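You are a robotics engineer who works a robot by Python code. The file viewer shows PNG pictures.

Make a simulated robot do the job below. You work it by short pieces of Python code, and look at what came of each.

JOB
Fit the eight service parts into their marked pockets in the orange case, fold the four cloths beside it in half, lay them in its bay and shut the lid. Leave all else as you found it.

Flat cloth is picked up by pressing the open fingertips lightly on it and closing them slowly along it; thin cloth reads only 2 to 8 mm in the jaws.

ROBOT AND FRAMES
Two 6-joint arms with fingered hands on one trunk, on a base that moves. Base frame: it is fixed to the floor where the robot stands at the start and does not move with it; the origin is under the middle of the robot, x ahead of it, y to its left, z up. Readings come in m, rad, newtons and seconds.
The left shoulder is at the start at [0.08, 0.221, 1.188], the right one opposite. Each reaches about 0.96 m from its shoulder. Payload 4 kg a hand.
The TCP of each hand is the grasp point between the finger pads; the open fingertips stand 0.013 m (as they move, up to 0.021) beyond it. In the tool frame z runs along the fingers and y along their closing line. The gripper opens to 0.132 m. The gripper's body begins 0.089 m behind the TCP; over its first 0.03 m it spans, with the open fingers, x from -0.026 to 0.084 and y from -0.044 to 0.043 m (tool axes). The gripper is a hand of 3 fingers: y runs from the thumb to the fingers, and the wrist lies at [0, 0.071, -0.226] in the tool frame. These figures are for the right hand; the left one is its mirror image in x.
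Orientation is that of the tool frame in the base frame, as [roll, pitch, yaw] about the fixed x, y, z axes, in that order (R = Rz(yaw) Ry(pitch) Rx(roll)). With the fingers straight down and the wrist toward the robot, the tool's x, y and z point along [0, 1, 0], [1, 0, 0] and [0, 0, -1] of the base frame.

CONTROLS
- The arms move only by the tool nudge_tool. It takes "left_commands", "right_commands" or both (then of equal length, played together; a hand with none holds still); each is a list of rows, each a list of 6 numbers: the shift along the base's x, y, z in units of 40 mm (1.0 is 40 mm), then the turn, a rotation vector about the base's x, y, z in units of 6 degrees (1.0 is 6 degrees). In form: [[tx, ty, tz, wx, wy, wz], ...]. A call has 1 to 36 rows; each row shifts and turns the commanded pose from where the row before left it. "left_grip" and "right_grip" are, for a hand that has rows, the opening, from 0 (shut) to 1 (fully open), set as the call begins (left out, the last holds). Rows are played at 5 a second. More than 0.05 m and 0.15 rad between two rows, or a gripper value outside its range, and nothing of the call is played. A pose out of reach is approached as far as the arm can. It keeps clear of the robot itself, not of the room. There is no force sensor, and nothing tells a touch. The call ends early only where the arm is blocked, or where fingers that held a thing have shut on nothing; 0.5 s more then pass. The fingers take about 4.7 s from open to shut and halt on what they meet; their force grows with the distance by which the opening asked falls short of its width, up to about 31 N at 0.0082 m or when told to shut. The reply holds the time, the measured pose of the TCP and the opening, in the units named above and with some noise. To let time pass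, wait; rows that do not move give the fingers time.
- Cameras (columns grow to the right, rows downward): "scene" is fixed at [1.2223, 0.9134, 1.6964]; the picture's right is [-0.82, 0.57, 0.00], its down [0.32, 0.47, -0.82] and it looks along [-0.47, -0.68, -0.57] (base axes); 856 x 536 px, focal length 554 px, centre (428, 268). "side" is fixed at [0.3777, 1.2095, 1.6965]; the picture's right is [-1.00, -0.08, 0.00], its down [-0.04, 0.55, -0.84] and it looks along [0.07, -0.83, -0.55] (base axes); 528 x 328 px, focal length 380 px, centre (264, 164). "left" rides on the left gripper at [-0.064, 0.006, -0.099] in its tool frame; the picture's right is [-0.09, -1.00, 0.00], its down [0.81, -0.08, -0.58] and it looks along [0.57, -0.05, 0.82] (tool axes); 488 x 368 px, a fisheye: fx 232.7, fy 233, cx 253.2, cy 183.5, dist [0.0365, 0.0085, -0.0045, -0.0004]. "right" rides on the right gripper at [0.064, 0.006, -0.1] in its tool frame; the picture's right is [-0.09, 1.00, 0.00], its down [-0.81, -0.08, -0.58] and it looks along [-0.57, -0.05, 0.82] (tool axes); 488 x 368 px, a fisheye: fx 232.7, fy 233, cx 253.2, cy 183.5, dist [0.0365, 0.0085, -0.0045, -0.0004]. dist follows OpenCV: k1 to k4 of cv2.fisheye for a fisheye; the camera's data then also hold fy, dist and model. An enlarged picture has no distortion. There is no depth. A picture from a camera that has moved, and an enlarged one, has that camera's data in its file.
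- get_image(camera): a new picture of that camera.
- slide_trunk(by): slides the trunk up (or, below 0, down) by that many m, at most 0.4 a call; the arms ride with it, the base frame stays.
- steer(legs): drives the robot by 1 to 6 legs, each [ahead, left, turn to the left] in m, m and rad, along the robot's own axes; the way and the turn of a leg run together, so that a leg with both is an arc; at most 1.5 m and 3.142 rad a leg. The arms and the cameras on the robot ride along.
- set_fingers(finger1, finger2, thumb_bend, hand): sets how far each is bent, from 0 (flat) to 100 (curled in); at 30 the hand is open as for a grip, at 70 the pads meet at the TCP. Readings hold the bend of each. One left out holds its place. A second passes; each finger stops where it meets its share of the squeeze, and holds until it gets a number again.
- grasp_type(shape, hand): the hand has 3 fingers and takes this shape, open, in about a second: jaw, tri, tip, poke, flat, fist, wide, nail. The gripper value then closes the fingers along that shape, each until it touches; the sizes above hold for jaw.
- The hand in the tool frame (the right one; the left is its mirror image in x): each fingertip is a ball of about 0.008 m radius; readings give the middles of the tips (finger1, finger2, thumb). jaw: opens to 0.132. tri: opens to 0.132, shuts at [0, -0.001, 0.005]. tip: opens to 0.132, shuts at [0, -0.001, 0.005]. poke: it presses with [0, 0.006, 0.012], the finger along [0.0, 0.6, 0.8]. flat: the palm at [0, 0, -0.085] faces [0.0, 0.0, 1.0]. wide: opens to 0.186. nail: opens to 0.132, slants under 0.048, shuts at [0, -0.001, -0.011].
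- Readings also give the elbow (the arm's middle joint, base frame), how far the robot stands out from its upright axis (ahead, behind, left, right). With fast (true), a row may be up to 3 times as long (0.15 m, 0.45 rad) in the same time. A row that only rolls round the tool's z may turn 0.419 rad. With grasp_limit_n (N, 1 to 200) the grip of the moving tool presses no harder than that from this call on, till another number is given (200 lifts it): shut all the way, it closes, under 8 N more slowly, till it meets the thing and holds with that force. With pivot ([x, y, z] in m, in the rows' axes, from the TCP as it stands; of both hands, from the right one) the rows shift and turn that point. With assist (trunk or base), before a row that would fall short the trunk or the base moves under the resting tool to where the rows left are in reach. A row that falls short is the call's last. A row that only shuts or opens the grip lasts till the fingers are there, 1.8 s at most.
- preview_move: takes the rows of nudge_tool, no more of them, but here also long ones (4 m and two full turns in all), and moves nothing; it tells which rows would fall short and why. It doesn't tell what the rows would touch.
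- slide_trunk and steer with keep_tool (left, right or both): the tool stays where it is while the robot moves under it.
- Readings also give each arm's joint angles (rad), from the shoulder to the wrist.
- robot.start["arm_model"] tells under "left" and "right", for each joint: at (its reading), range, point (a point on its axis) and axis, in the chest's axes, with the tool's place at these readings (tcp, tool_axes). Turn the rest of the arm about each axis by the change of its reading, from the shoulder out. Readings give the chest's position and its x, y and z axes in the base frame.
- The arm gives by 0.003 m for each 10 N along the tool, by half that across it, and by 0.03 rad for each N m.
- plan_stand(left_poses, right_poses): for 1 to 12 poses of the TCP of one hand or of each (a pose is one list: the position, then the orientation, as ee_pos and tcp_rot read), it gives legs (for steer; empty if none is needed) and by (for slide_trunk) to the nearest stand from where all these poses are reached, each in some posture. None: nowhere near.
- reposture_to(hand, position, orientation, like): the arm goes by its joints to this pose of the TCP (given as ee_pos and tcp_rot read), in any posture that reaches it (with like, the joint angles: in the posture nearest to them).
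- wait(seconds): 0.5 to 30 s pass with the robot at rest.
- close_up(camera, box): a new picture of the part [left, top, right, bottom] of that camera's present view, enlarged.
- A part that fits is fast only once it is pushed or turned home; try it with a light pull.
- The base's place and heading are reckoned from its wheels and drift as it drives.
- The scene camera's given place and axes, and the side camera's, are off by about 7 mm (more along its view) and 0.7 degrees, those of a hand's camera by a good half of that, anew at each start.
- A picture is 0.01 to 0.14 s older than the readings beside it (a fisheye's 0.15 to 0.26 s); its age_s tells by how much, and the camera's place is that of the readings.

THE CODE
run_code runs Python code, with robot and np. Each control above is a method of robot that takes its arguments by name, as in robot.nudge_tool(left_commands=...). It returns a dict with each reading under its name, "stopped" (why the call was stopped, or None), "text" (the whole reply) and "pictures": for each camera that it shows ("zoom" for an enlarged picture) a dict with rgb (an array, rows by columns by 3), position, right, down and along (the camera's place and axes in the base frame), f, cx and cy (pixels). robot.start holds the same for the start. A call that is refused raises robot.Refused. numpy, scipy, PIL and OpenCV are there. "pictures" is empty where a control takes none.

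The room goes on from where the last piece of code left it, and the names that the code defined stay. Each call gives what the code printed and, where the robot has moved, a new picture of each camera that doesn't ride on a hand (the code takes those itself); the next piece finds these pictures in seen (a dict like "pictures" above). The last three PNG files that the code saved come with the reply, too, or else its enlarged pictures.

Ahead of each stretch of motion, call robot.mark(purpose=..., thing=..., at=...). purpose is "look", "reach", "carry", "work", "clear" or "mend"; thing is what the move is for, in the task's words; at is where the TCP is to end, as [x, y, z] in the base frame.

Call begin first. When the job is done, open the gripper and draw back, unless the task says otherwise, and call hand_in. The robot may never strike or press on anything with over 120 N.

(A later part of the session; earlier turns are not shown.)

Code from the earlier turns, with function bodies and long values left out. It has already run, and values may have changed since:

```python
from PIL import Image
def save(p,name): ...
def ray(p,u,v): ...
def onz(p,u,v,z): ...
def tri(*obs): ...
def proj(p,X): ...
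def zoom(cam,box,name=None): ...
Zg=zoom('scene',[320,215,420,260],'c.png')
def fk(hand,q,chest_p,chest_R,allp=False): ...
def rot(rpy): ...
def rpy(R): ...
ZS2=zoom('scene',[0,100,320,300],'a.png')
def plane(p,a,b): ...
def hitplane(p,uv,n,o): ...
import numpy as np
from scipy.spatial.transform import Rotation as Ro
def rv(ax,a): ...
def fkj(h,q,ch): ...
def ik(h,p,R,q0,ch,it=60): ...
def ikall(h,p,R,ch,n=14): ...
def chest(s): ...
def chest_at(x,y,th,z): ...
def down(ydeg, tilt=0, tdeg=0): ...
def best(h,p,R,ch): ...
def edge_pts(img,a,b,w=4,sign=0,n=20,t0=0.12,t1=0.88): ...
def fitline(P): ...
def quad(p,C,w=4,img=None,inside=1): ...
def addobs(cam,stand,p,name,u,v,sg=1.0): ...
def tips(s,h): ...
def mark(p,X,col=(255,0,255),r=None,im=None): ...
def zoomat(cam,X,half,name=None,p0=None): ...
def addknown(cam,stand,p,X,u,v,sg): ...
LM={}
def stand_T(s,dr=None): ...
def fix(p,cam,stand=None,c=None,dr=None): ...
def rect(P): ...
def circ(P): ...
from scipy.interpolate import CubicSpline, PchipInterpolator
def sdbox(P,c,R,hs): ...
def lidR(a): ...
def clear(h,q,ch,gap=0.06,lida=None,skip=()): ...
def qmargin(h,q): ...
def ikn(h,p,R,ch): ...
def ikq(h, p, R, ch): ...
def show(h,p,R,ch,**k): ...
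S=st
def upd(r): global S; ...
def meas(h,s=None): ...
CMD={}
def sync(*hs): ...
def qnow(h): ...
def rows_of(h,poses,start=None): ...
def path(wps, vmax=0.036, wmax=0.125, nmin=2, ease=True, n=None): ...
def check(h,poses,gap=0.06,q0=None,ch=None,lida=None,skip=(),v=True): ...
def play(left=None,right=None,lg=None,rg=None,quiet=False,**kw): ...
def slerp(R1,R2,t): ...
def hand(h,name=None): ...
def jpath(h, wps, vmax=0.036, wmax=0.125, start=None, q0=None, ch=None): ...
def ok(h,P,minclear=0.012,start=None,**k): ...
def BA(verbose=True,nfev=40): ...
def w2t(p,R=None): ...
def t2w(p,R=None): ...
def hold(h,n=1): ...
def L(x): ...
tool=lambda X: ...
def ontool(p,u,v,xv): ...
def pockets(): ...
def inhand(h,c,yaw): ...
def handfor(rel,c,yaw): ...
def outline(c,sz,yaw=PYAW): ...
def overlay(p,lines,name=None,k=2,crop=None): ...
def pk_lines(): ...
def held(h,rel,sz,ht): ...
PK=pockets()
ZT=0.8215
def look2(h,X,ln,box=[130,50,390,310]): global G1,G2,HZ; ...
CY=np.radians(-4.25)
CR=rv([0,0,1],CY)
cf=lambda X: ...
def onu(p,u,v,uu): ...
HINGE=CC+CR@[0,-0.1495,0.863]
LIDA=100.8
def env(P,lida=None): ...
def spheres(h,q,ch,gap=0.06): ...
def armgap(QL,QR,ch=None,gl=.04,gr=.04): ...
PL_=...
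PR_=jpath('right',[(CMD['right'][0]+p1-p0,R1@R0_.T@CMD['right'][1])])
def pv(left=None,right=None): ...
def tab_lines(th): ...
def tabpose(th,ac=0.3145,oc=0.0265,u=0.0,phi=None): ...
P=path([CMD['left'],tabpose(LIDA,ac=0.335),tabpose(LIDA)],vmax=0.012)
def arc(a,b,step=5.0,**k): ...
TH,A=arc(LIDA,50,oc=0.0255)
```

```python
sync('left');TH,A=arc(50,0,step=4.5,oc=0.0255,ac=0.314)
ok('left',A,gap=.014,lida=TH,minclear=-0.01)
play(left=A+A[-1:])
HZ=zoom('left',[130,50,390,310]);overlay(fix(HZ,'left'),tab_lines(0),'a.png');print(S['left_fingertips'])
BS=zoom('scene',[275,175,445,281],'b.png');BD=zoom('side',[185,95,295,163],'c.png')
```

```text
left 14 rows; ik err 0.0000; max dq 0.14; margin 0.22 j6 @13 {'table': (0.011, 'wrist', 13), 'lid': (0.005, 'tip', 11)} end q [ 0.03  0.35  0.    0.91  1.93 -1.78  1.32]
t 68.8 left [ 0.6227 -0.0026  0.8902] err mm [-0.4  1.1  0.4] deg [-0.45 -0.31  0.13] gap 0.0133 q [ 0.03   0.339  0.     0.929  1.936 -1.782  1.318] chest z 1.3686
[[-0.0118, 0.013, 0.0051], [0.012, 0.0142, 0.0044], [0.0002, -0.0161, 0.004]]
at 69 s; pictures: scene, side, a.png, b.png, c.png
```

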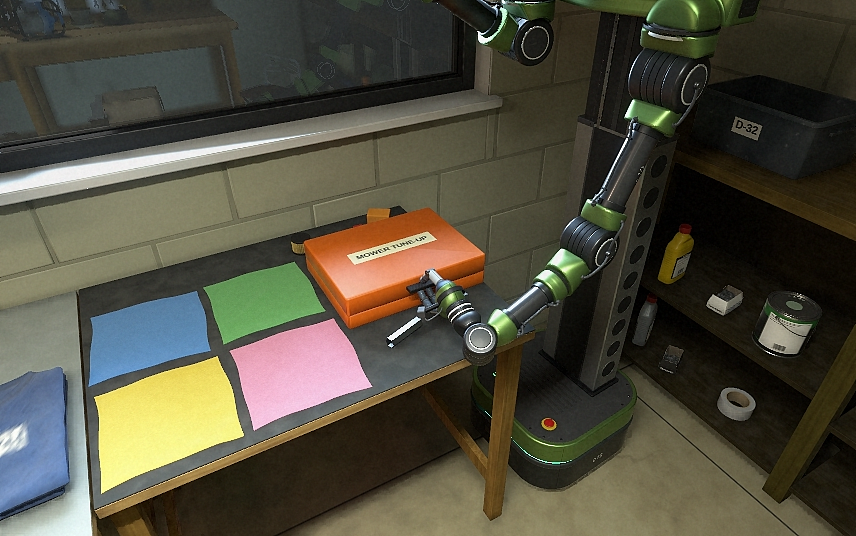

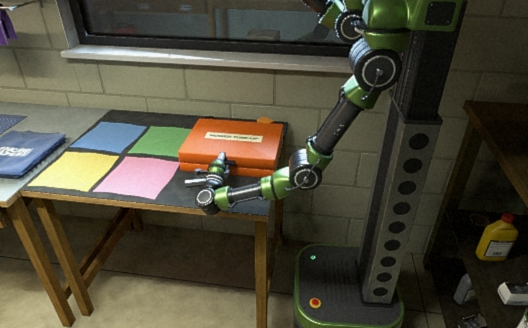

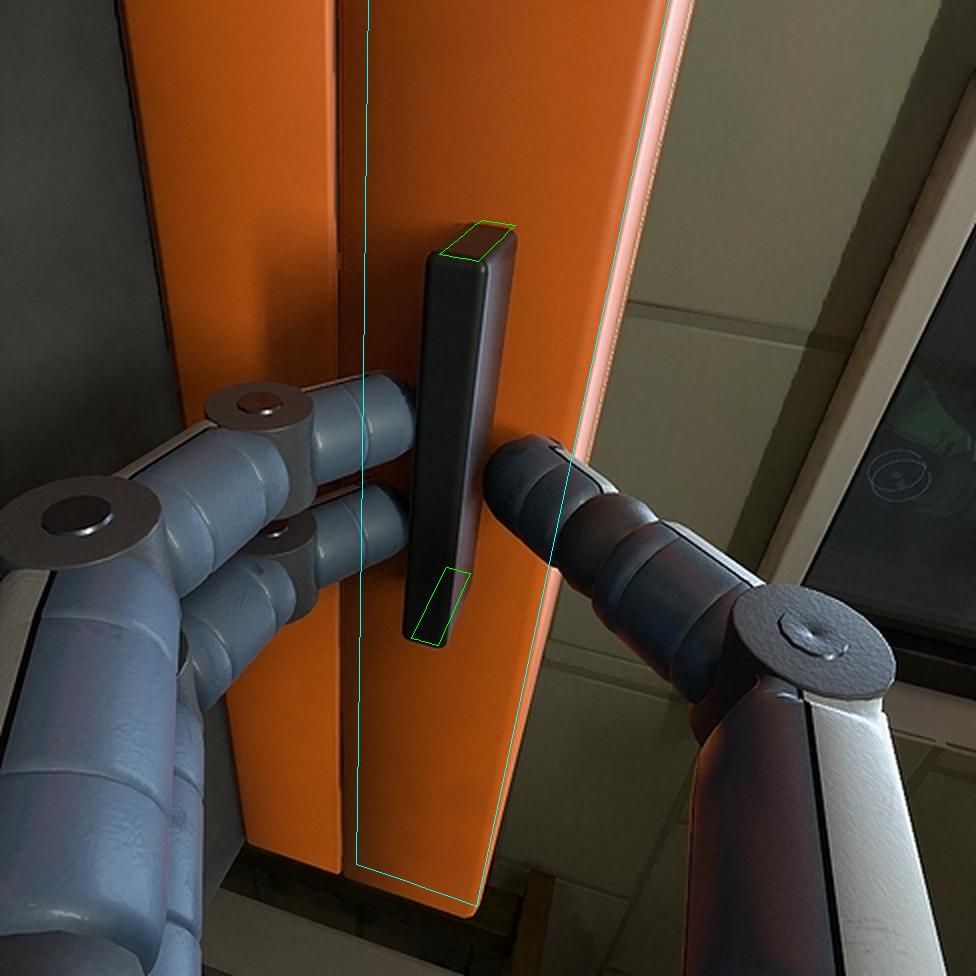

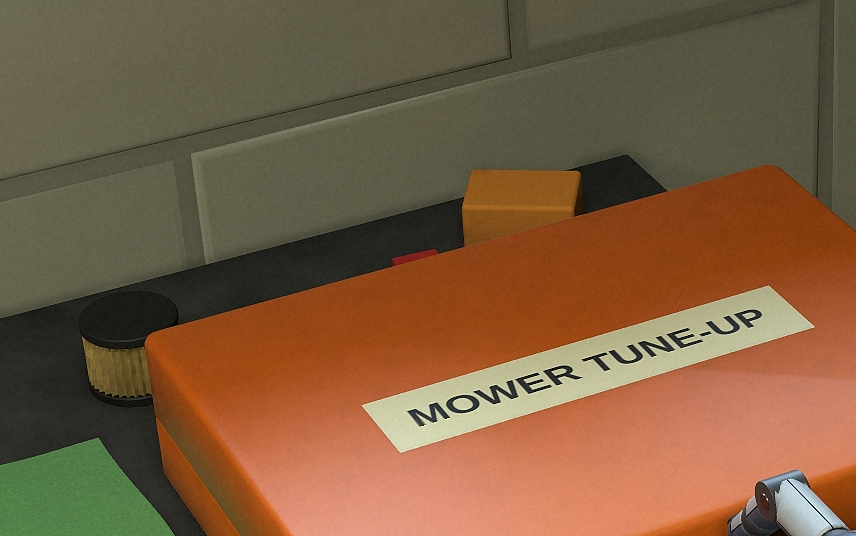

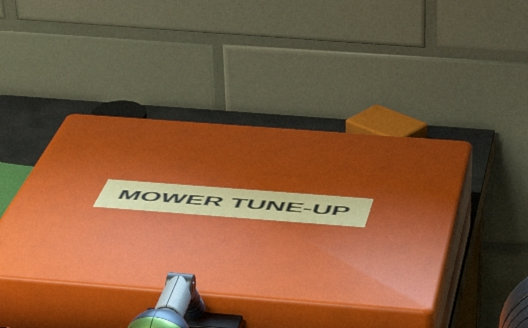

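```python
BS2=zoom('scene',[280,185,422,274],'a.png');BD2=zoom('side',[196,100,284,155],'b.png')
bs=fix(BS,'scene');bd=fix(BD,'side')
F=[tri((bs,*a),(bd,*b)) for a,b in [((471,170),(378,104)),((462,205),(346,120)),((581,171),(427,123))]]
for x in F:print(x)
zt=np.mean([x[0][2] for x in F]);print('foam',rect([onz(bs,*c,zt) for c in [(471,170),(581,171),(574,208),(462,205)]]))
x=tri((bs,128,316),(bd,119,109));print('filter',x,circ([onz(bs,*c,x[0][2]) for c in [(78,317),(128,291),(178,314),(128,340)]]))
print('plug end',onz(bs,391,258,ZT+.0237),onz(bs,436,250,ZT+.0237),onz(bs,394,266,ZT+.0237))
print('gap view',onz(fix(Zg,'scene',0),345,291,ZT+.0237),onz(fix(Zg,'scene',0),345,291,ZT+.005))
print('table BR',tri((bs,627,154),(bd,495,130)),'joint',tri((bs,192,153),(bd,224,45)),tri((bs,511,57),(bd,425,47)))
print('lid top',tri((bs,362,405),(bd,108,180)),tri((bs,815,327),(bd,366,227)))
```

```text
(array([ 0.5094, -0.4919,  0.8528]), [0.0003355780377445128, 0.00033557803774449634])
(array([ 0.5387, -0.4497,  0.8552]), [0.000498356952471645, 0.0004983569524718354])
(array([ 0.4562, -0.4455,  0.8564]), [0.00016401528482434463, 0.00016401528482410595])
foam c [ 0.4967 -0.4491  0.8548]  a 0.0693 @143.7  b 0.0463 @54.1
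filter (array([ 0.767 , -0.4262,  0.8681]), [0.0017684136253854484, 0.001768413625385677]) (array([ 0.7677, -0.4238]), np.float64(0.055390784214553145), np.float64(0.0004953241433790788))
plug end [ 0.5972 -0.4334  0.8452] [ 0.5701 -0.4266  0.8452] [ 0.6001 -0.4239  0.8452]
gap view [ 0.6168 -0.3477  0.8452] [ 0.6035 -0.3753  0.8265]
table BR (array([ 0.3875, -0.5043,  0.8216]), [6.865438818705452e-05, 6.865438818724527e-05]) joint (array([ 0.6746, -0.5356,  0.8943]), [0.00034727001648804856, 0.00034727001648795103]) (array([ 0.4627, -0.5169,  0.9077]), [0.0002060997995474953, 0.00020609979954729164])
lid top (array([ 0.7288, -0.2014,  0.9128]), [0.00046584871160503997, 0.0004658487116053632]) (array([ 0.4926, -0.1357,  0.912 ]), [8.930094356134646e-05, 8.930094356115658e-05])
at 69 s; pictures: a.png, b.png
```

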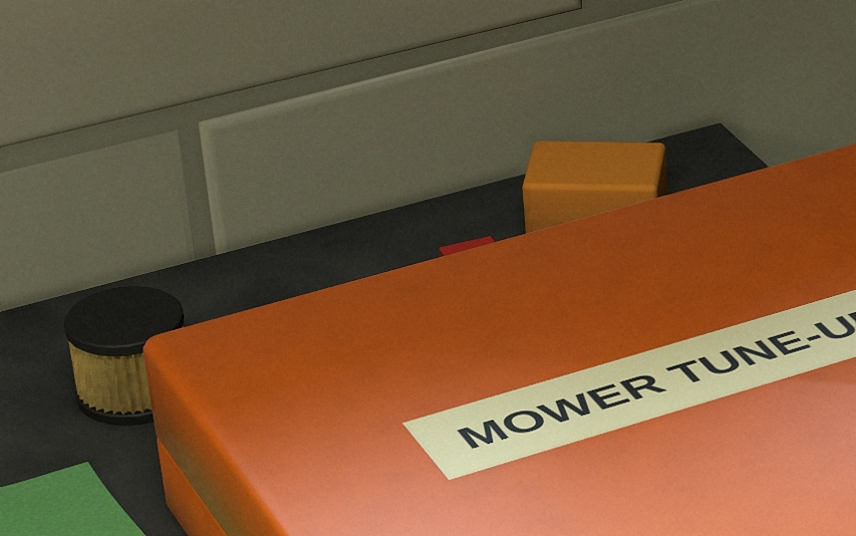

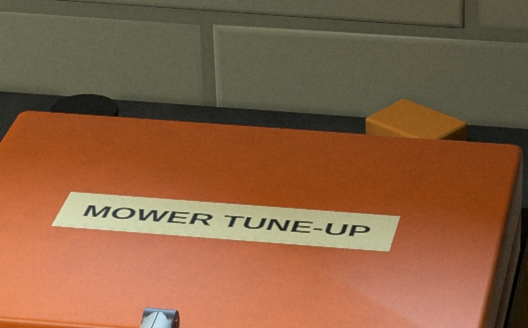

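```python
LIDA=0.0
W0=np.array([0.906,-0.557,0])
FOAM0=np.array([0.4967,-0.449,0.855]);PLUG0=np.array([0.594,-0.389,0.845]);FILT0=np.array([0.767,-0.425,0.868])
def rep(h,p,R,cz,gap,qo=None):
    ch=chest(S);ch=(np.r_[ch[0][:2],cz],ch[1]);q=ikq(h,p,R,ch)
    if q is None: return '-'
    c=clear(h,q,ch,gap);kk=min(c,key=lambda k:c[k][0]);s='%s m%.2f j%d %s %.3f %s'%(np.round(q,2).tolist(),*qmargin(h,q),kk,*c[kk])
    ql,e=ik('left',*CMD['left'],qnow('left'),ch)
    return s+' arms %s'%(armgap([ql],[q],ch,0.014,gap)[:3],)
for cz in (1.369,1.40,1.46):
    print(cz)
    for n,p,R,g in [('foam',FOAM0-[0,0,.004],down(54),.06),('foam t10',FOAM0-[0,0,.004],down(54,10,-36),.06),('foam t18',FOAM0-[0,0,.004],down(54,18,-36),.06),('plug',PLUG0,down(76),.1),('plug t8',PLUG0,down(76,8,-14),.1),('filter',FILT0,down(125),.07),('fpock',PK['FILTER']+[0,0,.04],down(105),.06),
      ('set foam',[0.47,0.04,0.85],down(125),.06),('set foam t10',[0.48,0.04,0.85],down(125,10,35),.06),('set plug',[0.52,0.12,0.845],down(176),.1),('set plug2',[0.53,0.04,0.845],down(176),.1),('park',[0.31,-0.306,0.87],down(95),.06)]:
        print('  ',n,rep('right',p,R,cz,g))
```

```text
1.369
   foam [0.42, 0.11, 0.0, 1.8, -0.75, -1.95, -1.64] m0.05 j6 wall 0.011 fing arms (0.347, 'upper', 'upper')
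   foam t10 [0.4, 0.0, 0.0, 1.91, -0.75, -1.84, -1.52] m0.17 j6 wall 0.016 fing arms (0.34, 'elbow', 'elbow')
   foam t18 [0.38, -0.08, 0.0, 1.97, -0.76, -1.73, -1.41] m0.27 j6 wall 0.019 fing arms (0.333, 'tip', 'wrist')
   plug [0.22, 0.22, 0.0, 1.63, -0.72, -1.8, -1.73] m0.20 j6 lid 0.001 fing arms (0.282, 'tip', 'fore')
   plug t8 [0.21, 0.14, 0.0, 1.73, -0.71, -1.71, -1.65] m0.29 j6 lid 0.002 fing arms (0.278, 'tip', 'wrist')
   filter [0.25, 0.59, 0.0, 1.14, -0.47, -1.2, -2.38] m0.62 j7 lid 0.035 fing arms (0.301, 'tip', 'fore')
   fpock [-0.06, 0.11, 0.0, 1.92, -0.7, -1.81, -2.02] m0.20 j6 lid -0.010 fing arms (0.187, 'tip', 'fing')
   set foam [-0.88, 0.11, 0.0, 1.79, -0.75, -1.99, -1.59] m0.02 j6 lid -0.000 fing arms (0.038, 'elbow', 'wrist')
   set foam t10 [-0.88, 0.03, 0.0, 1.87, -0.75, -1.86, -1.48] m0.14 j6 lid -0.005 fing arms (0.044, 'elbow', 'wrist')
   set plug [-0.88, 0.2, 0.0, 1.66, -0.56, -1.43, -2.24] m0.58 j6 lid 0.057 cam arms (0.006, 'palm', 'fing')
   set plug2 [-0.73, 0.07, 0.0, 1.83, -0.49, -1.39, -2.38] m0.62 j6 lid 0.021 cam arms (0.011, 'fing', 'fing')
   park [0.1, -0.66, 0.0, 2.47, -0.69, -1.64, -1.87] m0.09 j4 lid 0.075 palm arms (0.335, 'elbow', 'wrist')
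1.4
   foam [0.42, 0.09, 0.0, 1.73, -0.72, -1.89, -1.58] m0.12 j6 wall 0.011 fing arms (0.347, 'upper', 'upper')
   foam t10 [0.4, -0.01, 0.0, 1.83, -0.73, -1.77, -1.46] m0.23 j6 wall 0.016 fing arms (0.344, 'tip', 'wrist')
   foam t18 [0.38, -0.09, 0.0, 1.9, -0.75, -1.67, -1.34] m0.34 j6 wall 0.019 fing arms (0.333, 'tip', 'wrist')
   plug [0.22, 0.21, 0.0, 1.55, -0.71, -1.74, -1.68] m0.27 j6 lid 0.001 fing arms (0.283, 'tip', 'wrist')
   plug t8 [0.21, 0.13, 0.0, 1.65, -0.7, -1.65, -1.6] m0.36 j6 lid 0.002 fing arms (0.278, 'tip', 'wrist')
   filter [0.25, 0.59, 0.0, 1.05, -0.48, -1.12, -2.34] m0.67 j7 lid 0.035 fing arms (0.31, 'tip', 'fore')
   fpock [-0.06, 0.09, 0.0, 1.86, -0.69, -1.74, -1.97] m0.27 j6 lid -0.010 fing arms (0.187, 'tip', 'fing')
   set foam [-0.88, 0.1, 0.0, 1.71, -0.72, -1.92, -1.53] m0.08 j6 lid -0.000 fing arms (0.019, 'elbow', 'wrist')
   set foam t10 [-0.88, 0.02, 0.0, 1.8, -0.74, -1.8, -1.42] m0.21 j6 lid -0.005 fing arms (0.029, 'elbow', 'wrist')
   set plug [-0.88, 0.19, 0.0, 1.59, -0.56, -1.36, -2.19] m0.65 j6 lid 0.057 cam arms (0.006, 'palm', 'fing')
   set plug2 [-0.73, 0.05, 0.0, 1.75, -0.5, -1.31, -2.34] m0.67 j7 lid 0.021 cam arms (0.011, 'fing', 'fing')
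   park [0.1, -0.66, 0.0, 2.39, -0.68, -1.57, -1.81] m0.18 j4 lid 0.075 palm arms (0.333, 'elbow', 'wrist')
1.46
   foam [0.42, 0.08, 0.0, 1.56, -0.7, -1.76, -1.46] m0.25 j6 wall 0.011 fing arms (0.346, 'tip', 'fore')
   foam t10 [0.4, -0.02, 0.0, 1.67, -0.72, -1.64, -1.34] m0.36 j6 wall 0.016 fing arms (0.331, 'tip', 'wrist')
   foam t18 [0.38, -0.1, 0.0, 1.73, -0.75, -1.54, -1.22] m0.47 j6 wall 0.019 fing arms (0.319, 'tip', 'wrist')
   plug [0.22, 0.21, 0.0, 1.37, -0.7, -1.6, -1.56] m0.40 j6 lid 0.001 fing arms (0.273, 'tip', 'wrist')
   plug t8 [0.21, 0.13, 0.0, 1.48, -0.7, -1.51, -1.48] m0.49 j6 lid 0.002 fing arms (0.266, 'tip', 'wrist')
   filter [0.25, 0.62, 0.0, 0.81, -0.54, -0.94, -2.22] m0.78 j4 lid 0.035 fing arms (0.315, 'tip', 'fore')
   fpock [-0.06, 0.06, 0.0, 1.72, -0.68, -1.6, -1.86] m0.40 j6 lid -0.010 fing arms (0.181, 'tip', 'fing')
   set foam [-0.88, 0.09, 0.0, 1.55, -0.69, -1.79, -1.41] m0.22 j6 lid -0.000 fing arms (0.027, 'fore', 'wrist')
   set foam t10 [-0.88, 0.01, 0.0, 1.63, -0.72, -1.67, -1.3] m0.34 j6 lid -0.005 fing arms (0.055, 'fore', 'wrist')
   set plug [-0.88, 0.19, 0.0, 1.41, -0.59, -1.21, -2.09] m0.80 j6 lid 0.057 cam arms (-0.003, 'fore', 'wrist')
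   set plug2 [-0.73, 0.05, 0.0, 1.59, -0.53, -1.16, -2.25] m0.76 j7 lid 0.021 cam arms (0.001, 'fing', 'fing')
   park [0.1, -0.66, 0.0, 2.21, -0.69, -1.44, -1.7] m0.36 j4 lid 0.075 palm arms (0.345, 'fing', 'wrist')
at 69 s; pictures: none, as the robot has not moved
```

```python
ch=chest(S)
for yd in (140,146,152,158):
    for t in (-12,0,12):
        R=down(yd,abs(t),yd-90 if t>0 else yd+90);q,e=ik('right',PLUG0,R,[0.35,0.1,0,1.8,-0.2,-1.2,-2.7],ch,200)
        c=clear('right',q,ch,.055);kk=min(c,key=lambda k:c[k][0]);print(yd,t,np.round(q,2),'e %.4f'%e,kk,c[kk])
def qpath(h,Qs,end=None,vmax=0.046,wmax=0.135):
    ch=chest(S);Q=np.array([qnow(h)]+list(Qs),float);s=np.r_[0,np.cumsum(np.abs(np.diff(Q,axis=0)).max(1))];f=PchipInterpolator(s,Q)
    def err(pose,q): pp,RR,_,_=fkj(h,q,ch);return np.r_[pose[0]-pp,Ro.from_matrix(pose[1]@RR.T).as_rotvec()]
    e0=err(CMD[h],Q[0]);e1=err(end,Q[-1]) if end else e0;D=[]
    for x in np.linspace(0,s[-1],120):
        pp,RR,_,_=fkj(h,f(x),ch);e=e0+(e1-e0)*x/s[-1];D.append((pp+e[:3],Ro.from_rotvec(e[3:]).as_matrix()@RR))
    return path(D,vmax,wmax)
sync()
RF=down(54,10,-36)
hvF=w2t(FOAM0+[-0.003,0.012,0.062],down(56,14,-36));qF=ikq('right',*hvF,ch);print(qF)
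qm=[0.12,1.05,0,1.7,-0.2,-0.75,-0.8]
PR_=qpath('right',[[0.14,1.6,0,1.45,0.0,0.3,-0.4],qm,[0.25,0.42,0,2.0,-0.65,-1.6,-1.45],qF],hvF)
QR=check('right',PR_,0.07);print(np.round([p for p,R in PR_[::3]],2));print(np.round(QR[::3],2))
```

```text
140 -12 [ 0.21  0.11  0.    1.76 -0.47 -1.32 -2.74] e 0.0000 lid (np.float64(0.012737111492521585), 'fing')
140 0 [ 0.31  0.06  0.    1.84 -0.26 -1.25 -2.76] e 0.0000 lid (np.float64(0.020455940090093504), 'fing')
140 12 [ 0.42  0.02  0.    1.87 -0.02 -1.17 -2.79] e 0.0000 lid (np.float64(0.0285851046393349), 'fing')
146 -12 [ 0.22  0.09  0.    1.79 -0.41 -1.28 -2.85] e 0.0000 lid (np.float64(0.016173569285186772), 'fing')
146 0 [ 0.33  0.06  0.    1.84 -0.18 -1.22 -2.88] e 0.0000 lid (np.float64(0.024435410624144515), 'fing')
146 12 [ 0.45  0.03  0.    1.86  0.07 -1.17 -2.92] e 0.0000 sill (np.float64(0.030271488392990292), 'wrist')
152 -12 [ 0.23  0.07  0.    1.81 -0.34 -1.24 -2.96] e 0.0000 lid (np.float64(0.020102082393153153), 'fing')
152 0 [ 0.35  0.05  0.    1.85 -0.1  -1.21 -3.  ] e 0.0000 lid (np.float64(0.028810966797241638), 'fing')
152 12 [ 0.47  0.04  0.    1.85  0.16 -1.18 -3.  ] e 0.0155 sill (np.float64(0.021523415921535338), 'wrist')
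158 -12 [ 0.25  0.06  0.    1.83 -0.26 -1.21 -3.  ] e 0.0233 lid (np.float64(0.017649797416063883), 'fing')
158 0 [ 0.37  0.05  0.    1.85 -0.01 -1.2  -3.  ] e 0.0387 lid (np.float64(0.022477379716762513), 'fing')
158 12 [ 0.49  0.06  0.    1.83  0.24 -1.2  -3.  ] e 0.0543 sill (np.float64(0.012367676375030251), 'wrist')
[ 0.368  -0.0033  0.      2.1087 -0.8021 -1.9247 -1.6175]
right 47 rows; ik err 0.0001; max dq 0.10; margin 0.08 j6 @46 {'wall': (0.025, 'fing', 43), 'sill': (-0.004, 'fing', 40)} end q [ 0.37 -0.    0.    2.11 -0.8  -1.92 -1.62]
[[ 0.24 -0.25  1.73]
 [ 0.23 -0.24  1.79]
 [ 0.26 -0.24  1.86]
 [ 0.33 -0.23  1.91]
 [ 0.43 -0.23  1.95]
 [ 0.55 -0.23  1.94]
 [ 0.67 -0.24  1.89]
 [ 0.77 -0.25  1.8 ]
 [ 0.84 -0.26  1.69]
 [ 0.88 -0.28  1.56]
 [ 0.89 -0.33  1.43]
 [ 0.85 -0.38  1.31]
 [ 0.79 -0.42  1.19]
 [ 0.71 -0.44  1.09]
 [ 0.61 -0.45  0.99]
 [ 0.51 -0.44  0.92]]
[[ 0.17  1.98  0.    1.5   0.14  1.6  -0.14]
 [ 0.17  1.91  0.    1.47  0.12  1.29 -0.18]
 [ 0.16  1.83  0.    1.45  0.09  1.   -0.24]
 [ 0.15  1.74  0.    1.45  0.05  0.7  -0.3 ]
 [ 0.14  1.64  0.    1.44  0.01  0.42 -0.37]
 [ 0.13  1.53  0.    1.45 -0.03  0.13 -0.45]
 [ 0.13  1.39  0.    1.51 -0.07 -0.16 -0.55]
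 [ 0.12  1.23  0.    1.6  -0.13 -0.45 -0.66]
 [ 0.12  1.08  0.    1.68 -0.19 -0.7  -0.78]
 [ 0.13  0.94  0.    1.75 -0.27 -0.93 -0.92]
 [ 0.15  0.8   0.    1.83 -0.38 -1.14 -1.08]
 [ 0.19  0.66  0.    1.9  -0.49 -1.33 -1.24]
 [ 0.23  0.52  0.    1.96 -0.6  -1.5  -1.38]
 [ 0.27  0.36  0.    2.02 -0.68 -1.66 -1.48]
 [ 0.31  0.19  0.    2.07 -0.74 -1.8  -1.56]
 [ 0.36  0.02  0.    2.1  -0.8  -1.91 -1.61]]
at 69 s; pictures: none, as the robot has not moved
```

```python
hv1=w2t([0.515,-0.395,0.985],down(60,22,-36));q1=ikq('right',*hv1,ch);print(q1)
PR_=qpath('right',[[0.10,1.25,0,1.65,-0.1,0.1,-0.55],[0.08,0.55,0,2.0,-0.5,-1.25,-1.15],q1],hv1)
QR=check('right',PR_,0.08);print(np.round([p for p,R in PR_[::3]],2));print(np.round(QR[::3],2))
p0,R0_=CMD['left']
Rz=rv([0,0,1],np.radians(22))
PL_=path([CMD['left'],(p0+CR@[0,0.03,0.001],R0_),(p0+[0.02,0.12,0.025],rv([0,0,1],0.18)@R0_),([0.665,0.25,0.93],Rz@R0_)],vmax=0.03)
QL=check('left',PL_,0.014,skip=('low',));print(armgap(QL,QR))
for n,p,R,g in [('set foam',[0.487,0.066,0.851],down(125,10,35),.06),('set plug',[0.565,0.145,0.8425],down(118),.05)]:
    q=ikq('right',p,R,ch);c=clear('right',q,ch,g);print(n,np.round(q,2),min(c.values()),armgap(QL[-1:],[q]))
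print(len(PR_));print(robot.preview_move(right_commands=rows_of('right',PR_[:36]))['text'])
```

```text
[ 0.1976  0.0171  0.      2.2734 -0.9249 -1.9977 -1.6364]
right 44 rows; ik err 0.0001; max dq 0.09; margin 0.01 j6 @43 {'sill': (0.045, 'fing', 40)} end q [ 0.2   0.02  0.    2.27 -0.92 -2.   -1.64]
[[ 0.24 -0.25  1.72]
 [ 0.25 -0.24  1.76]
 [ 0.29 -0.23  1.81]
 [ 0.36 -0.22  1.85]
 [ 0.45 -0.21  1.87]
 [ 0.56 -0.21  1.85]
 [ 0.67 -0.21  1.8 ]
 [ 0.77 -0.22  1.72]
 [ 0.83 -0.24  1.62]
 [ 0.86 -0.26  1.49]
 [ 0.86 -0.29  1.36]
 [ 0.81 -0.32  1.23]
 [ 0.74 -0.35  1.13]
 [ 0.64 -0.38  1.05]
 [ 0.53 -0.4   0.99]]
[[ 0.17  1.96  0.    1.51  0.14  1.6  -0.15]
 [ 0.16  1.84  0.    1.51  0.11  1.33 -0.2 ]
 [ 0.14  1.71  0.    1.53  0.07  1.06 -0.27]
 [ 0.12  1.58  0.    1.56  0.03  0.78 -0.34]
 [ 0.11  1.45  0.    1.59 -0.02  0.5  -0.42]
 [ 0.1   1.31  0.    1.63 -0.07  0.23 -0.51]
 [ 0.1   1.18  0.    1.67 -0.14 -0.05 -0.59]
 [ 0.09  1.04  0.    1.72 -0.2  -0.33 -0.71]
 [ 0.09  0.9   0.    1.8  -0.28 -0.61 -0.83]
 [ 0.08  0.76  0.    1.88 -0.37 -0.89 -0.96]
 [ 0.08  0.62  0.    1.96 -0.46 -1.14 -1.09]
 [ 0.09  0.47  0.    2.04 -0.56 -1.38 -1.22]
 [ 0.11  0.33  0.    2.11 -0.67 -1.59 -1.35]
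 [ 0.15  0.18  0.    2.19 -0.79 -1.79 -1.49]
 [ 0.19  0.04  0.    2.26 -0.91 -1.97 -1.62]]
left 11 rows; ik err 0.0000; max dq 0.06; margin 0.15 j6 @10 {'table': (0.021, 'wrist', 0), 'case': (0.032, 'tip', 0), 'lid': (0.021, 'tip', 0)} end q [ 0.54  0.38  0.    0.99  1.94 -1.86  1.46]
(0.363, 'upper', 'upper', 43)
set foam [-0.91  0.1   0.    1.8  -0.75 -1.88 -1.46] (np.float64(0.021247817287164447), 'fing') (0.104, 'elbow', 'wrist', 0)
set plug [-0.86  0.53  0.    1.16 -0.69 -1.9  -1.36] (np.float64(0.09000085667370146), 'palm') (0.086, 'tip', 'palm', 0)
44
every row is in reach
right fingertips at the last pose, as now bent (base frame): [[0.777, -0.268, 1.162], [0.787, -0.274, 1.183], [0.762, -0.416, 1.145]]
at 69 s; pictures: scene, side
```

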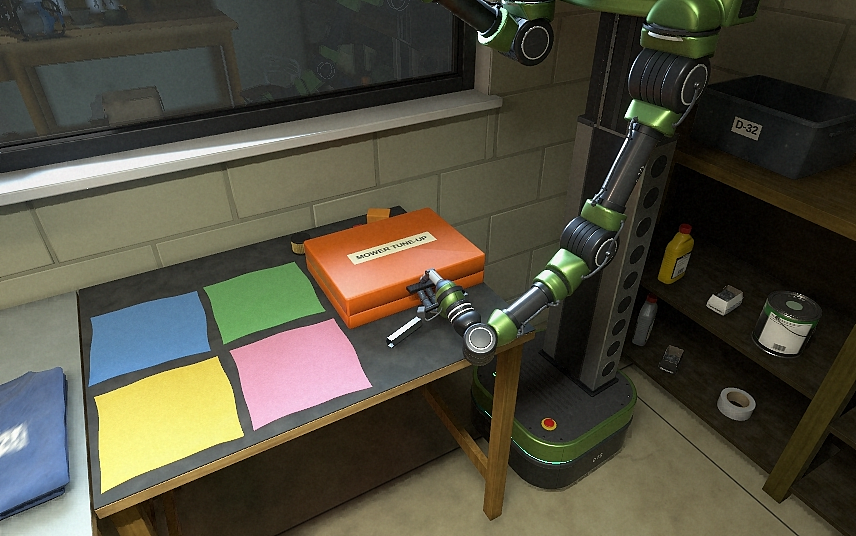

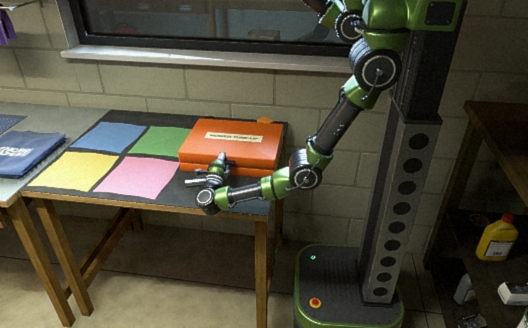

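```python
hv1=w2t([0.512,-0.412,0.955],down(62,27,-36));q1=ikq('right',*hv1,ch);print(q1)
PR_=qpath('right',[[0.10,1.25,0,1.65,-0.1,0.1,-0.55],[0.08,0.55,0,1.98,-0.5,-1.25,-1.15],q1],hv1)
QR=check('right',PR_,0.08)
n=27
pv(PL_,PR_[:n])
robot.mark(purpose='reach',thing='foam block behind the case',at=L(FOAM0))
play(left=PL_,right=PR_[:n],rg=0.52);print('planned',np.round(QR[n-1],2))
```

```text
[ 0.2275 -0.09    0.      2.2537 -0.8875 -1.8119 -1.5207]
right 45 rows; ik err 0.0001; max dq 0.10; margin 0.20 j6 @44 {'lid': (0.056, 'fing', 44), 'wall': (0.053, 'tip', 44), 'sill': (0.046, 'fing', 40)} end q [ 0.23 -0.09  0.    2.25 -0.89 -1.81 -1.52]
t 75.6 left [0.6652 0.2484 0.93  ] err mm [ 0.2 -1.6  0. ] deg [ 0.49  0.16 -0.39] gap 0.015 q [ 0.536  0.365  0.     1.018  1.937 -1.859  1.473] chest z 1.3686
t 75.6 right [ 0.8619 -0.2519  1.5433] err mm [-0.1 -1.5  0.1] deg [-0.13 -0.2   0.22] gap 0.0683 q [ 0.089  0.834  0.     1.847 -0.314 -0.798 -0.925] chest z 1.3686
planned [ 0.08  0.84  0.    1.83 -0.33 -0.79 -0.92]
at 76 s; pictures: scene, side
```

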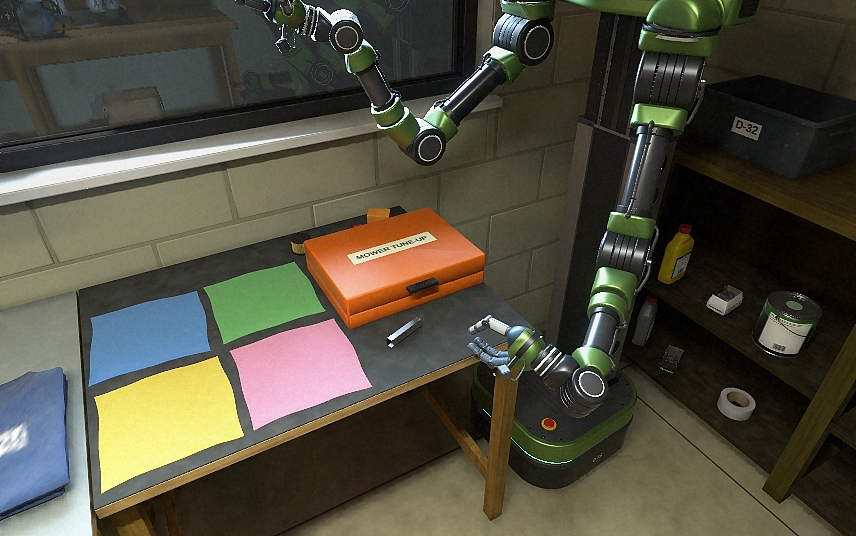

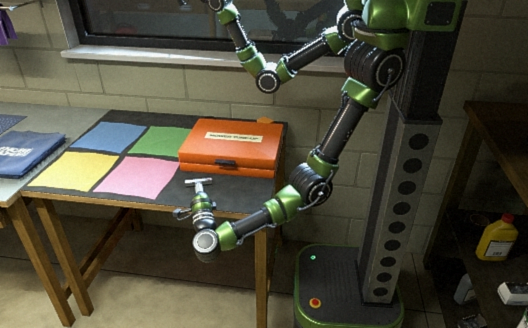

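```python
P=PR_[n:];pv(None,P)
play(right=P+P[-1:]*3)
HR=hand('right','a.png');HZ=zoom('right',[100,0,420,320]);
Image.fromarray(HZ['rgb']).resize((976,976),Image.LANCZOS).save('b.png')
TR=tips(S,'right');G1=zoomat('scene',TR,72);mark(fix(G1,'scene'),[t2w(t) for t in TR],r=.008).save('c.png');print(S['right_fingertips'])
print(proj(fix(HZ,'right'),[t2w(t) for t in TR])*2)
```

```text
t 80.5 right [ 0.5107 -0.4152  0.9553] err mm [-0.7 -1.4  0.3] deg [-0.13 -0.05  0.24] gap 0.0683 q [ 0.236 -0.096  0.     2.264 -0.883 -1.803 -1.527] chest z 1.3686
[[0.0118, 0.042, 0.0046], [-0.0129, 0.0421, 0.0048], [-0.0002, -0.043, 0.0045]]
[[637.4213 504.0812]
 [624.5406 593.5366]
 [277.5999 576.9986]]
at 81 s; pictures: scene, side, a.png, b.png, c.png
```

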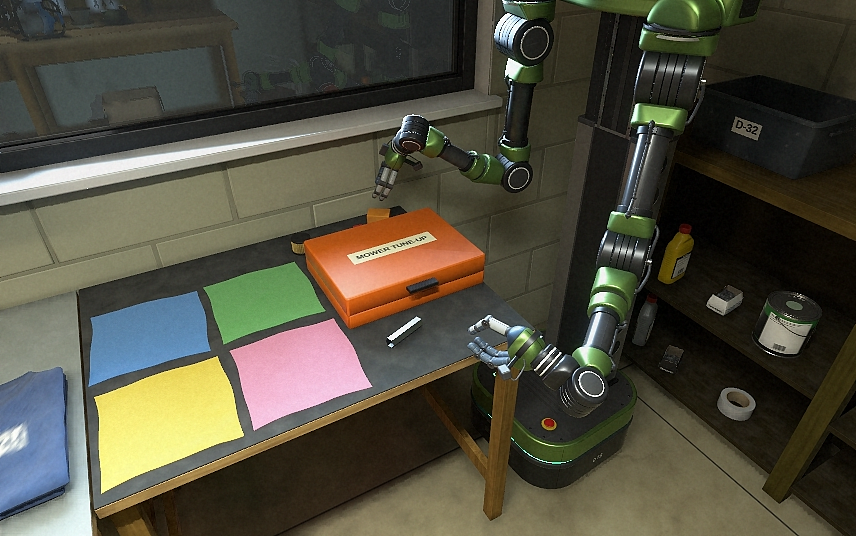

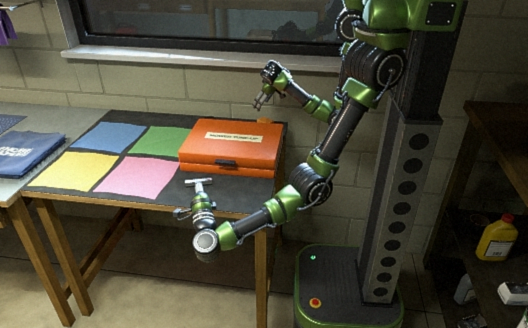

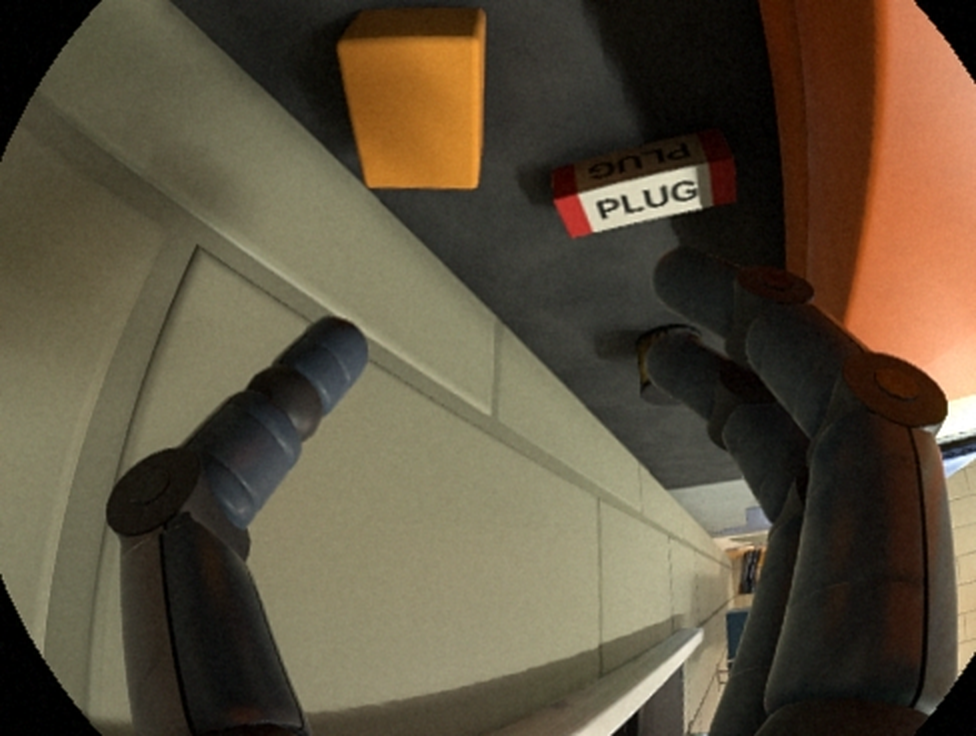

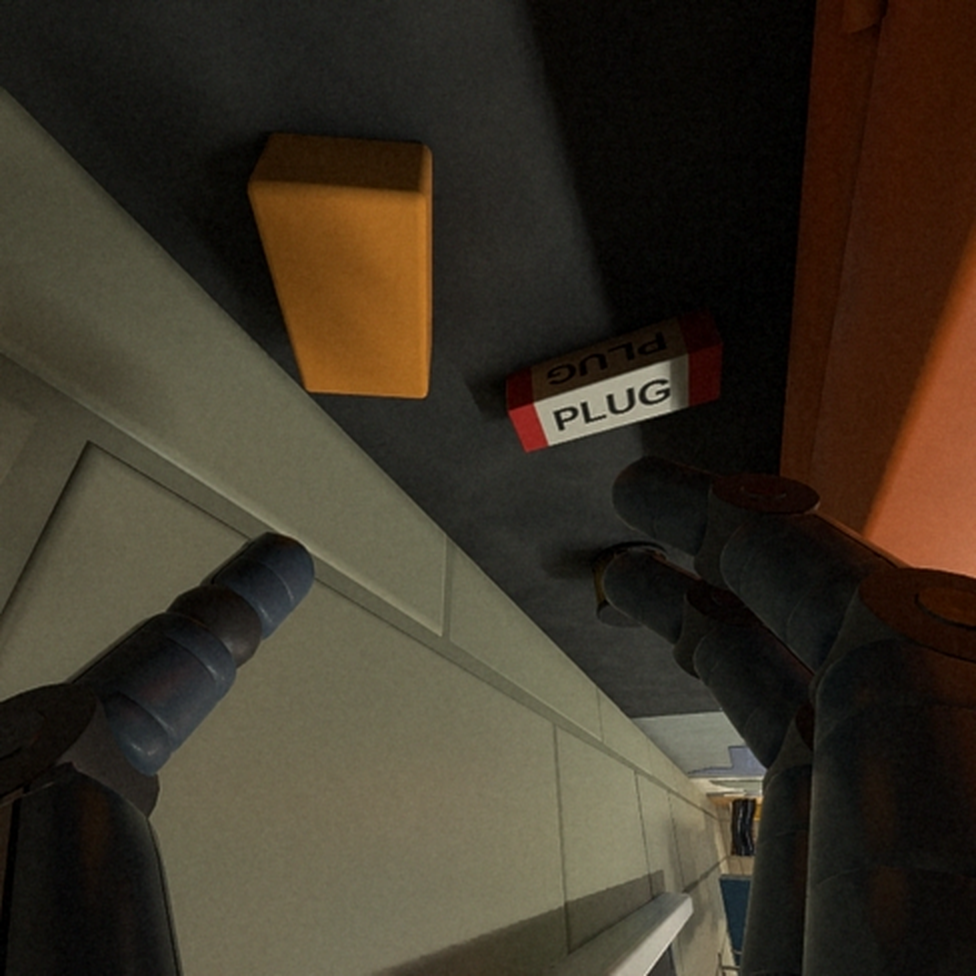

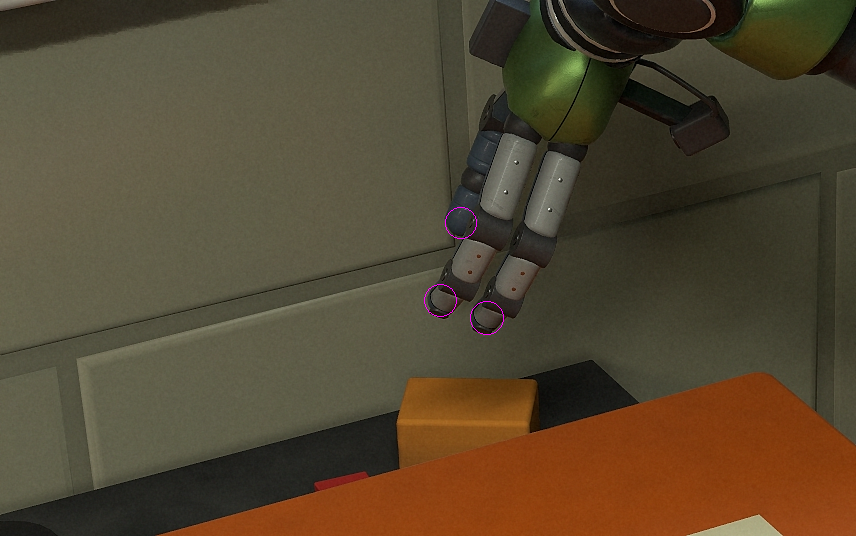

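```python
for X,uv in zip(TR,[(650,497),(638,585),(278,570)]): addknown('right',1,HZ,X,uv[0]/2,uv[1]/2,2)
for X,uv in zip(TR,[(487,317),(440,300),(461,223)]): addknown('scene',1,G1,X,*uv,2.5)
addobs('right',1,HZ,'pe0',527/2,452/2,.8);addobs('scene',1,BS2,'pe0',439,248,1.2)
addobs('right',1,HZ,'pe1',508/2,413/2,.8);addobs('scene',1,BS2,'pe1',492,236,1.2)
addobs('right',1,HZ,'wj',90/2,441/2,1);addobs('scene',1,BS,'wj',511,57,1.2);addobs('side',1,BD,'wj',425,47,1.2)
BA();PK=pockets()
hz=fix(HZ,'right');print(LM['pe0'],LM['pe1'],LM['wj'])
print('plug',rect([onz(hz,u/2,v/2,ZT+.0237) for u,v in [(508,413),(722,344),(718,398),(527,452)]]))
print('foam',rect([onz(hz,u/2,v/2,0.8545) for u,v in [(247,181),(306,393),(429,399),(433,190)]]))
print('wall base',[onz(hz,u/2,v/2,ZT) for u,v in [(0,86),(300,388),(632,718)]],'case back',[onz(hz,u/2,v/2,ZT) for u,v in [(816,0),(780,470)]])
n_,o_=plane(hz,(330/2,975/2),(675/2,893/2))
print('sill',[hitplane(fix(ZS2,'scene',0),uv,n_,o_) for uv in [(0,284),(400,207),(745,135)]])
```

```text
scene [-0.0035 -0.003   0.0055  0.0018 -0.0079 -0.0034] +- [0.0021 0.0021 0.0016 0.0014 0.0016 0.0009]
side [-0.0024  0.0033 -0.0024 -0.0001  0.0033  0.0013] +- [0.0027 0.0022 0.0015 0.0014 0.0018 0.001 ]
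left [ 0.0008 -0.0013 -0.009   0.0012  0.002   0.0021] +- [0.0006 0.0006 0.0007 0.0033 0.0031 0.0024]
right [-0.0005  0.0005  0.0131 -0.0002  0.0046 -0.0026] +- [0.0006 0.0006 0.0011 0.0027 0.0023 0.0018]
drift {0: array([0., 0., 0.]), 1: array([-0.0007, -0.0005,  0.003 ])} sd [0.0007 0.0012 0.0016] sd lm [0.0007 0.001  0.0006]
pose err [0.0006 0.0003 0.0001 0.0005 0.001  0.0003] FILTER0 [ 0.6067 -0.235   0.8551] SPAN2 [ 0.4362 -0.0468  0.8551]
[ 0.5962 -0.4335  0.8438] [ 0.5687 -0.4292  0.8444] [ 0.4617 -0.5184  0.9062]
plug c [ 0.5874 -0.3894  0.8452]  a 0.0829 @81.0  b 0.0263 @-8.6
foam c [ 0.4954 -0.448   0.8545]  a 0.0694 @-36.6  b 0.0496 @55.0
wall base [array([ 0.4047, -0.5069,  0.8215]), array([ 0.5214, -0.5157,  0.8215]), array([ 1.3026, -0.568 ,  0.8215])] case back [array([ 0.5115, -0.3118,  0.8215]), array([ 0.7046, -0.3262,  0.8215])]
sill [array([ 1.407 , -0.582 ,  1.0913]), array([ 1.0868, -0.5742,  1.0817]), array([ 0.7408, -0.5747,  1.0738])]
at 81 s; pictures: none, as the robot has not moved
```

```python
ZT=0.821;W0=np.array([0.906,-0.556,0]);FOAM0=np.array([0.4956,-0.4485,0.8543]);PLUG0=np.array([0.5874,-0.390,0.8447])
sync('right');RF=down(54.5,13,-35.5)
g=w2t(np.r_[FOAM0[:2],ZT+0.021]-RF@[0,0,0.0045],RF)
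P=path([CMD['right'],(g[0]+[0.0,0.004,0.05],slerp(CMD['right'][1],g[1],0.8)),(g[0]+[0,0,0.025],g[1]),g],vmax=0.025)
ok('right',P,gap=0.066,minclear=0.008)
play(right=P,rg=0.49)
play(right=hold('right'),rg=0,grasp_limit_n=7);print(S['right_fingertips'])
HZ=zoom('right',[120,50,380,310]);overlay(fix(HZ,'right'),[(outline(FOAM0,(.0695,.0493),-35.8),(0,255,255))],'a.png')
```

```text
right 7 rows; ik err 0.0001; max dq 0.07; margin 0.16 j6 @3 {'wall': (0.016, 'fing', 6), 'sill': (0.033, 'palm', 1)} end q [ 0.4  -0.03  0.    1.93 -0.75 -1.79 -1.47]
t 82.4 right [ 0.4948 -0.4486  0.846 ] err mm [ 0.7  0.  -0.4] deg [0.14 0.04 0.08] gap 0.0642 q [ 0.401 -0.038  0.     1.937 -0.745 -1.787 -1.478] chest z 1.3686
t 84.0 right [ 0.4948 -0.4485  0.8461] err mm [ 0.7  0.1 -0.3] deg [0.14 0.04 0.08] gap 0.0426 q [ 0.401 -0.038  0.     1.937 -0.745 -1.787 -1.478] chest z 1.3686
[[0.0119, 0.0289, 0.0049], [-0.0123, 0.029, 0.005], [-0.0003, -0.0293, 0.0041]]
at 84 s; pictures: scene, side, a.png
```

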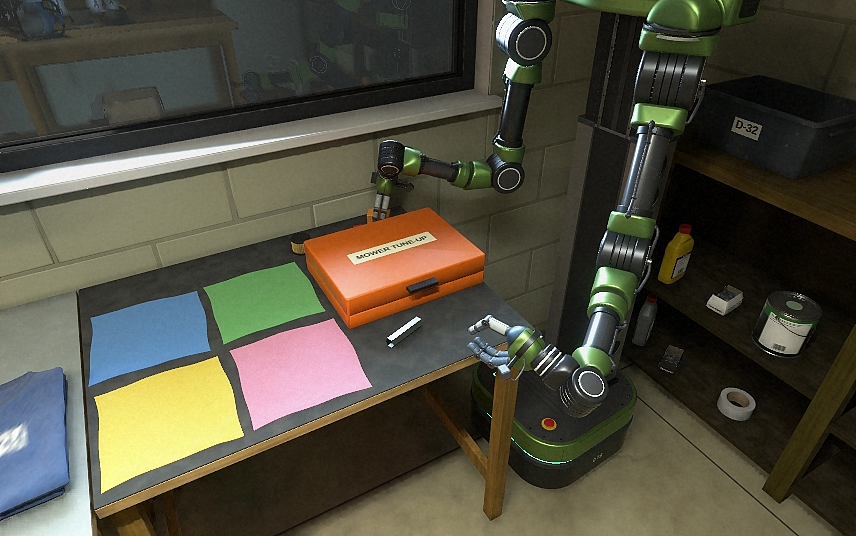

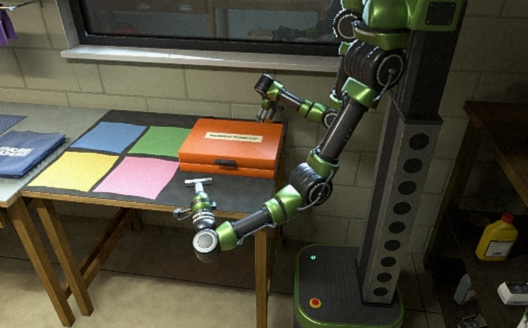

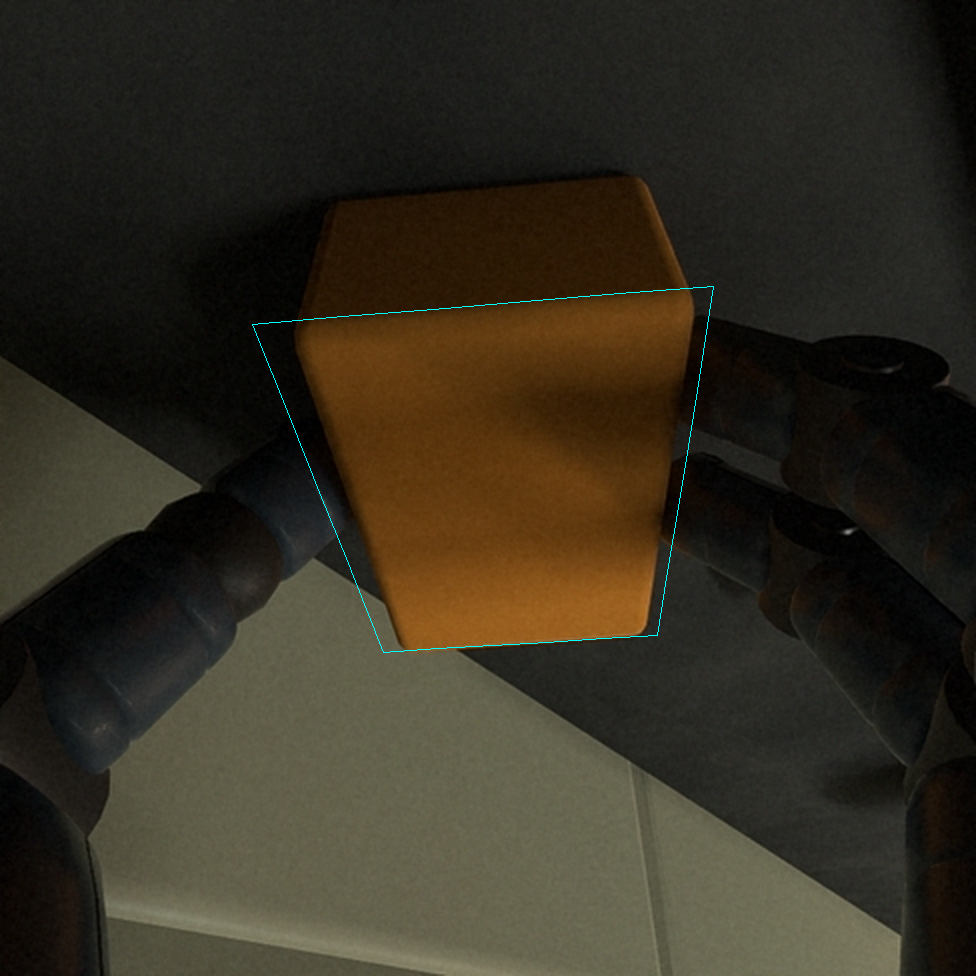

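```python
REL=inhand('right',[FOAM0[0],FOAM0[1],ZT],-35.5)
sync('right');p0,R0_=CMD['right']
FOAM1=np.array([0.49,0.068,ZT+0.001]);tg=handfor(REL,FOAM1,35)
P=jpath('right',[(p0+[0.002,0.012,0.05],down(60,16,-34)),([0.53,-0.385,0.95],down(72,22,-25)),([0.59,-0.17,0.962],down(100,20,5)),([0.525,0.045,0.95],down(124,21,33)),(tg[0]+[0.004,0.002,0.045],down(125,15,35)),tg],vmax=0.04)
Q=check('right',P,0.045);ok('right',P,gap=0.045,v=False)
lo=min((p+R@np.array(c))[2] for p,R in P if -0.35<p[1]<0.02 for c in [REL[0]+REL[1]@[sx*.035,sy*.025,0] for sx in(-1,1) for sy in(-1,1)]);print('lowest over lid',lo)
assert lo>0.917
robot.mark(purpose='carry',thing='foam block',at=L(tg[0]))
play(right=P)
robot.mark(purpose='clear',thing='foam block',at=L(tg[0]+[0,0,0.1]))
play(right=hold('right'),rg=0.47)
```

```text
right 20 rows; ik err 0.0000; max dq 0.11; margin 0.12 j6 @17 {'lid': (0.021, 'cam', 19), 'wall': (0.02, 'fing', 0), 'sill': (0.042, 'palm', 2)} end q [-0.91  0.07  0.    1.81 -0.76 -1.83 -1.41]
lowest over lid 0.9226480388446076
t 88.5 right [0.4898 0.0674 0.8468] err mm [-0.4 -0.  -0.3] deg [-0.1   0.14 -0.42] gap 0.0384 q [-0.915  0.07   0.     1.819 -0.757 -1.84  -1.407] chest z 1.3686
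t 89.9 right [0.4896 0.0673 0.8468] err mm [-0.6 -0.1 -0.3] deg [-0.01  0.2  -0.33] gap 0.0607 q [-0.915  0.068  0.     1.82  -0.757 -1.84  -1.407] chest z 1.3686
at 90 s; pictures: scene, side
```

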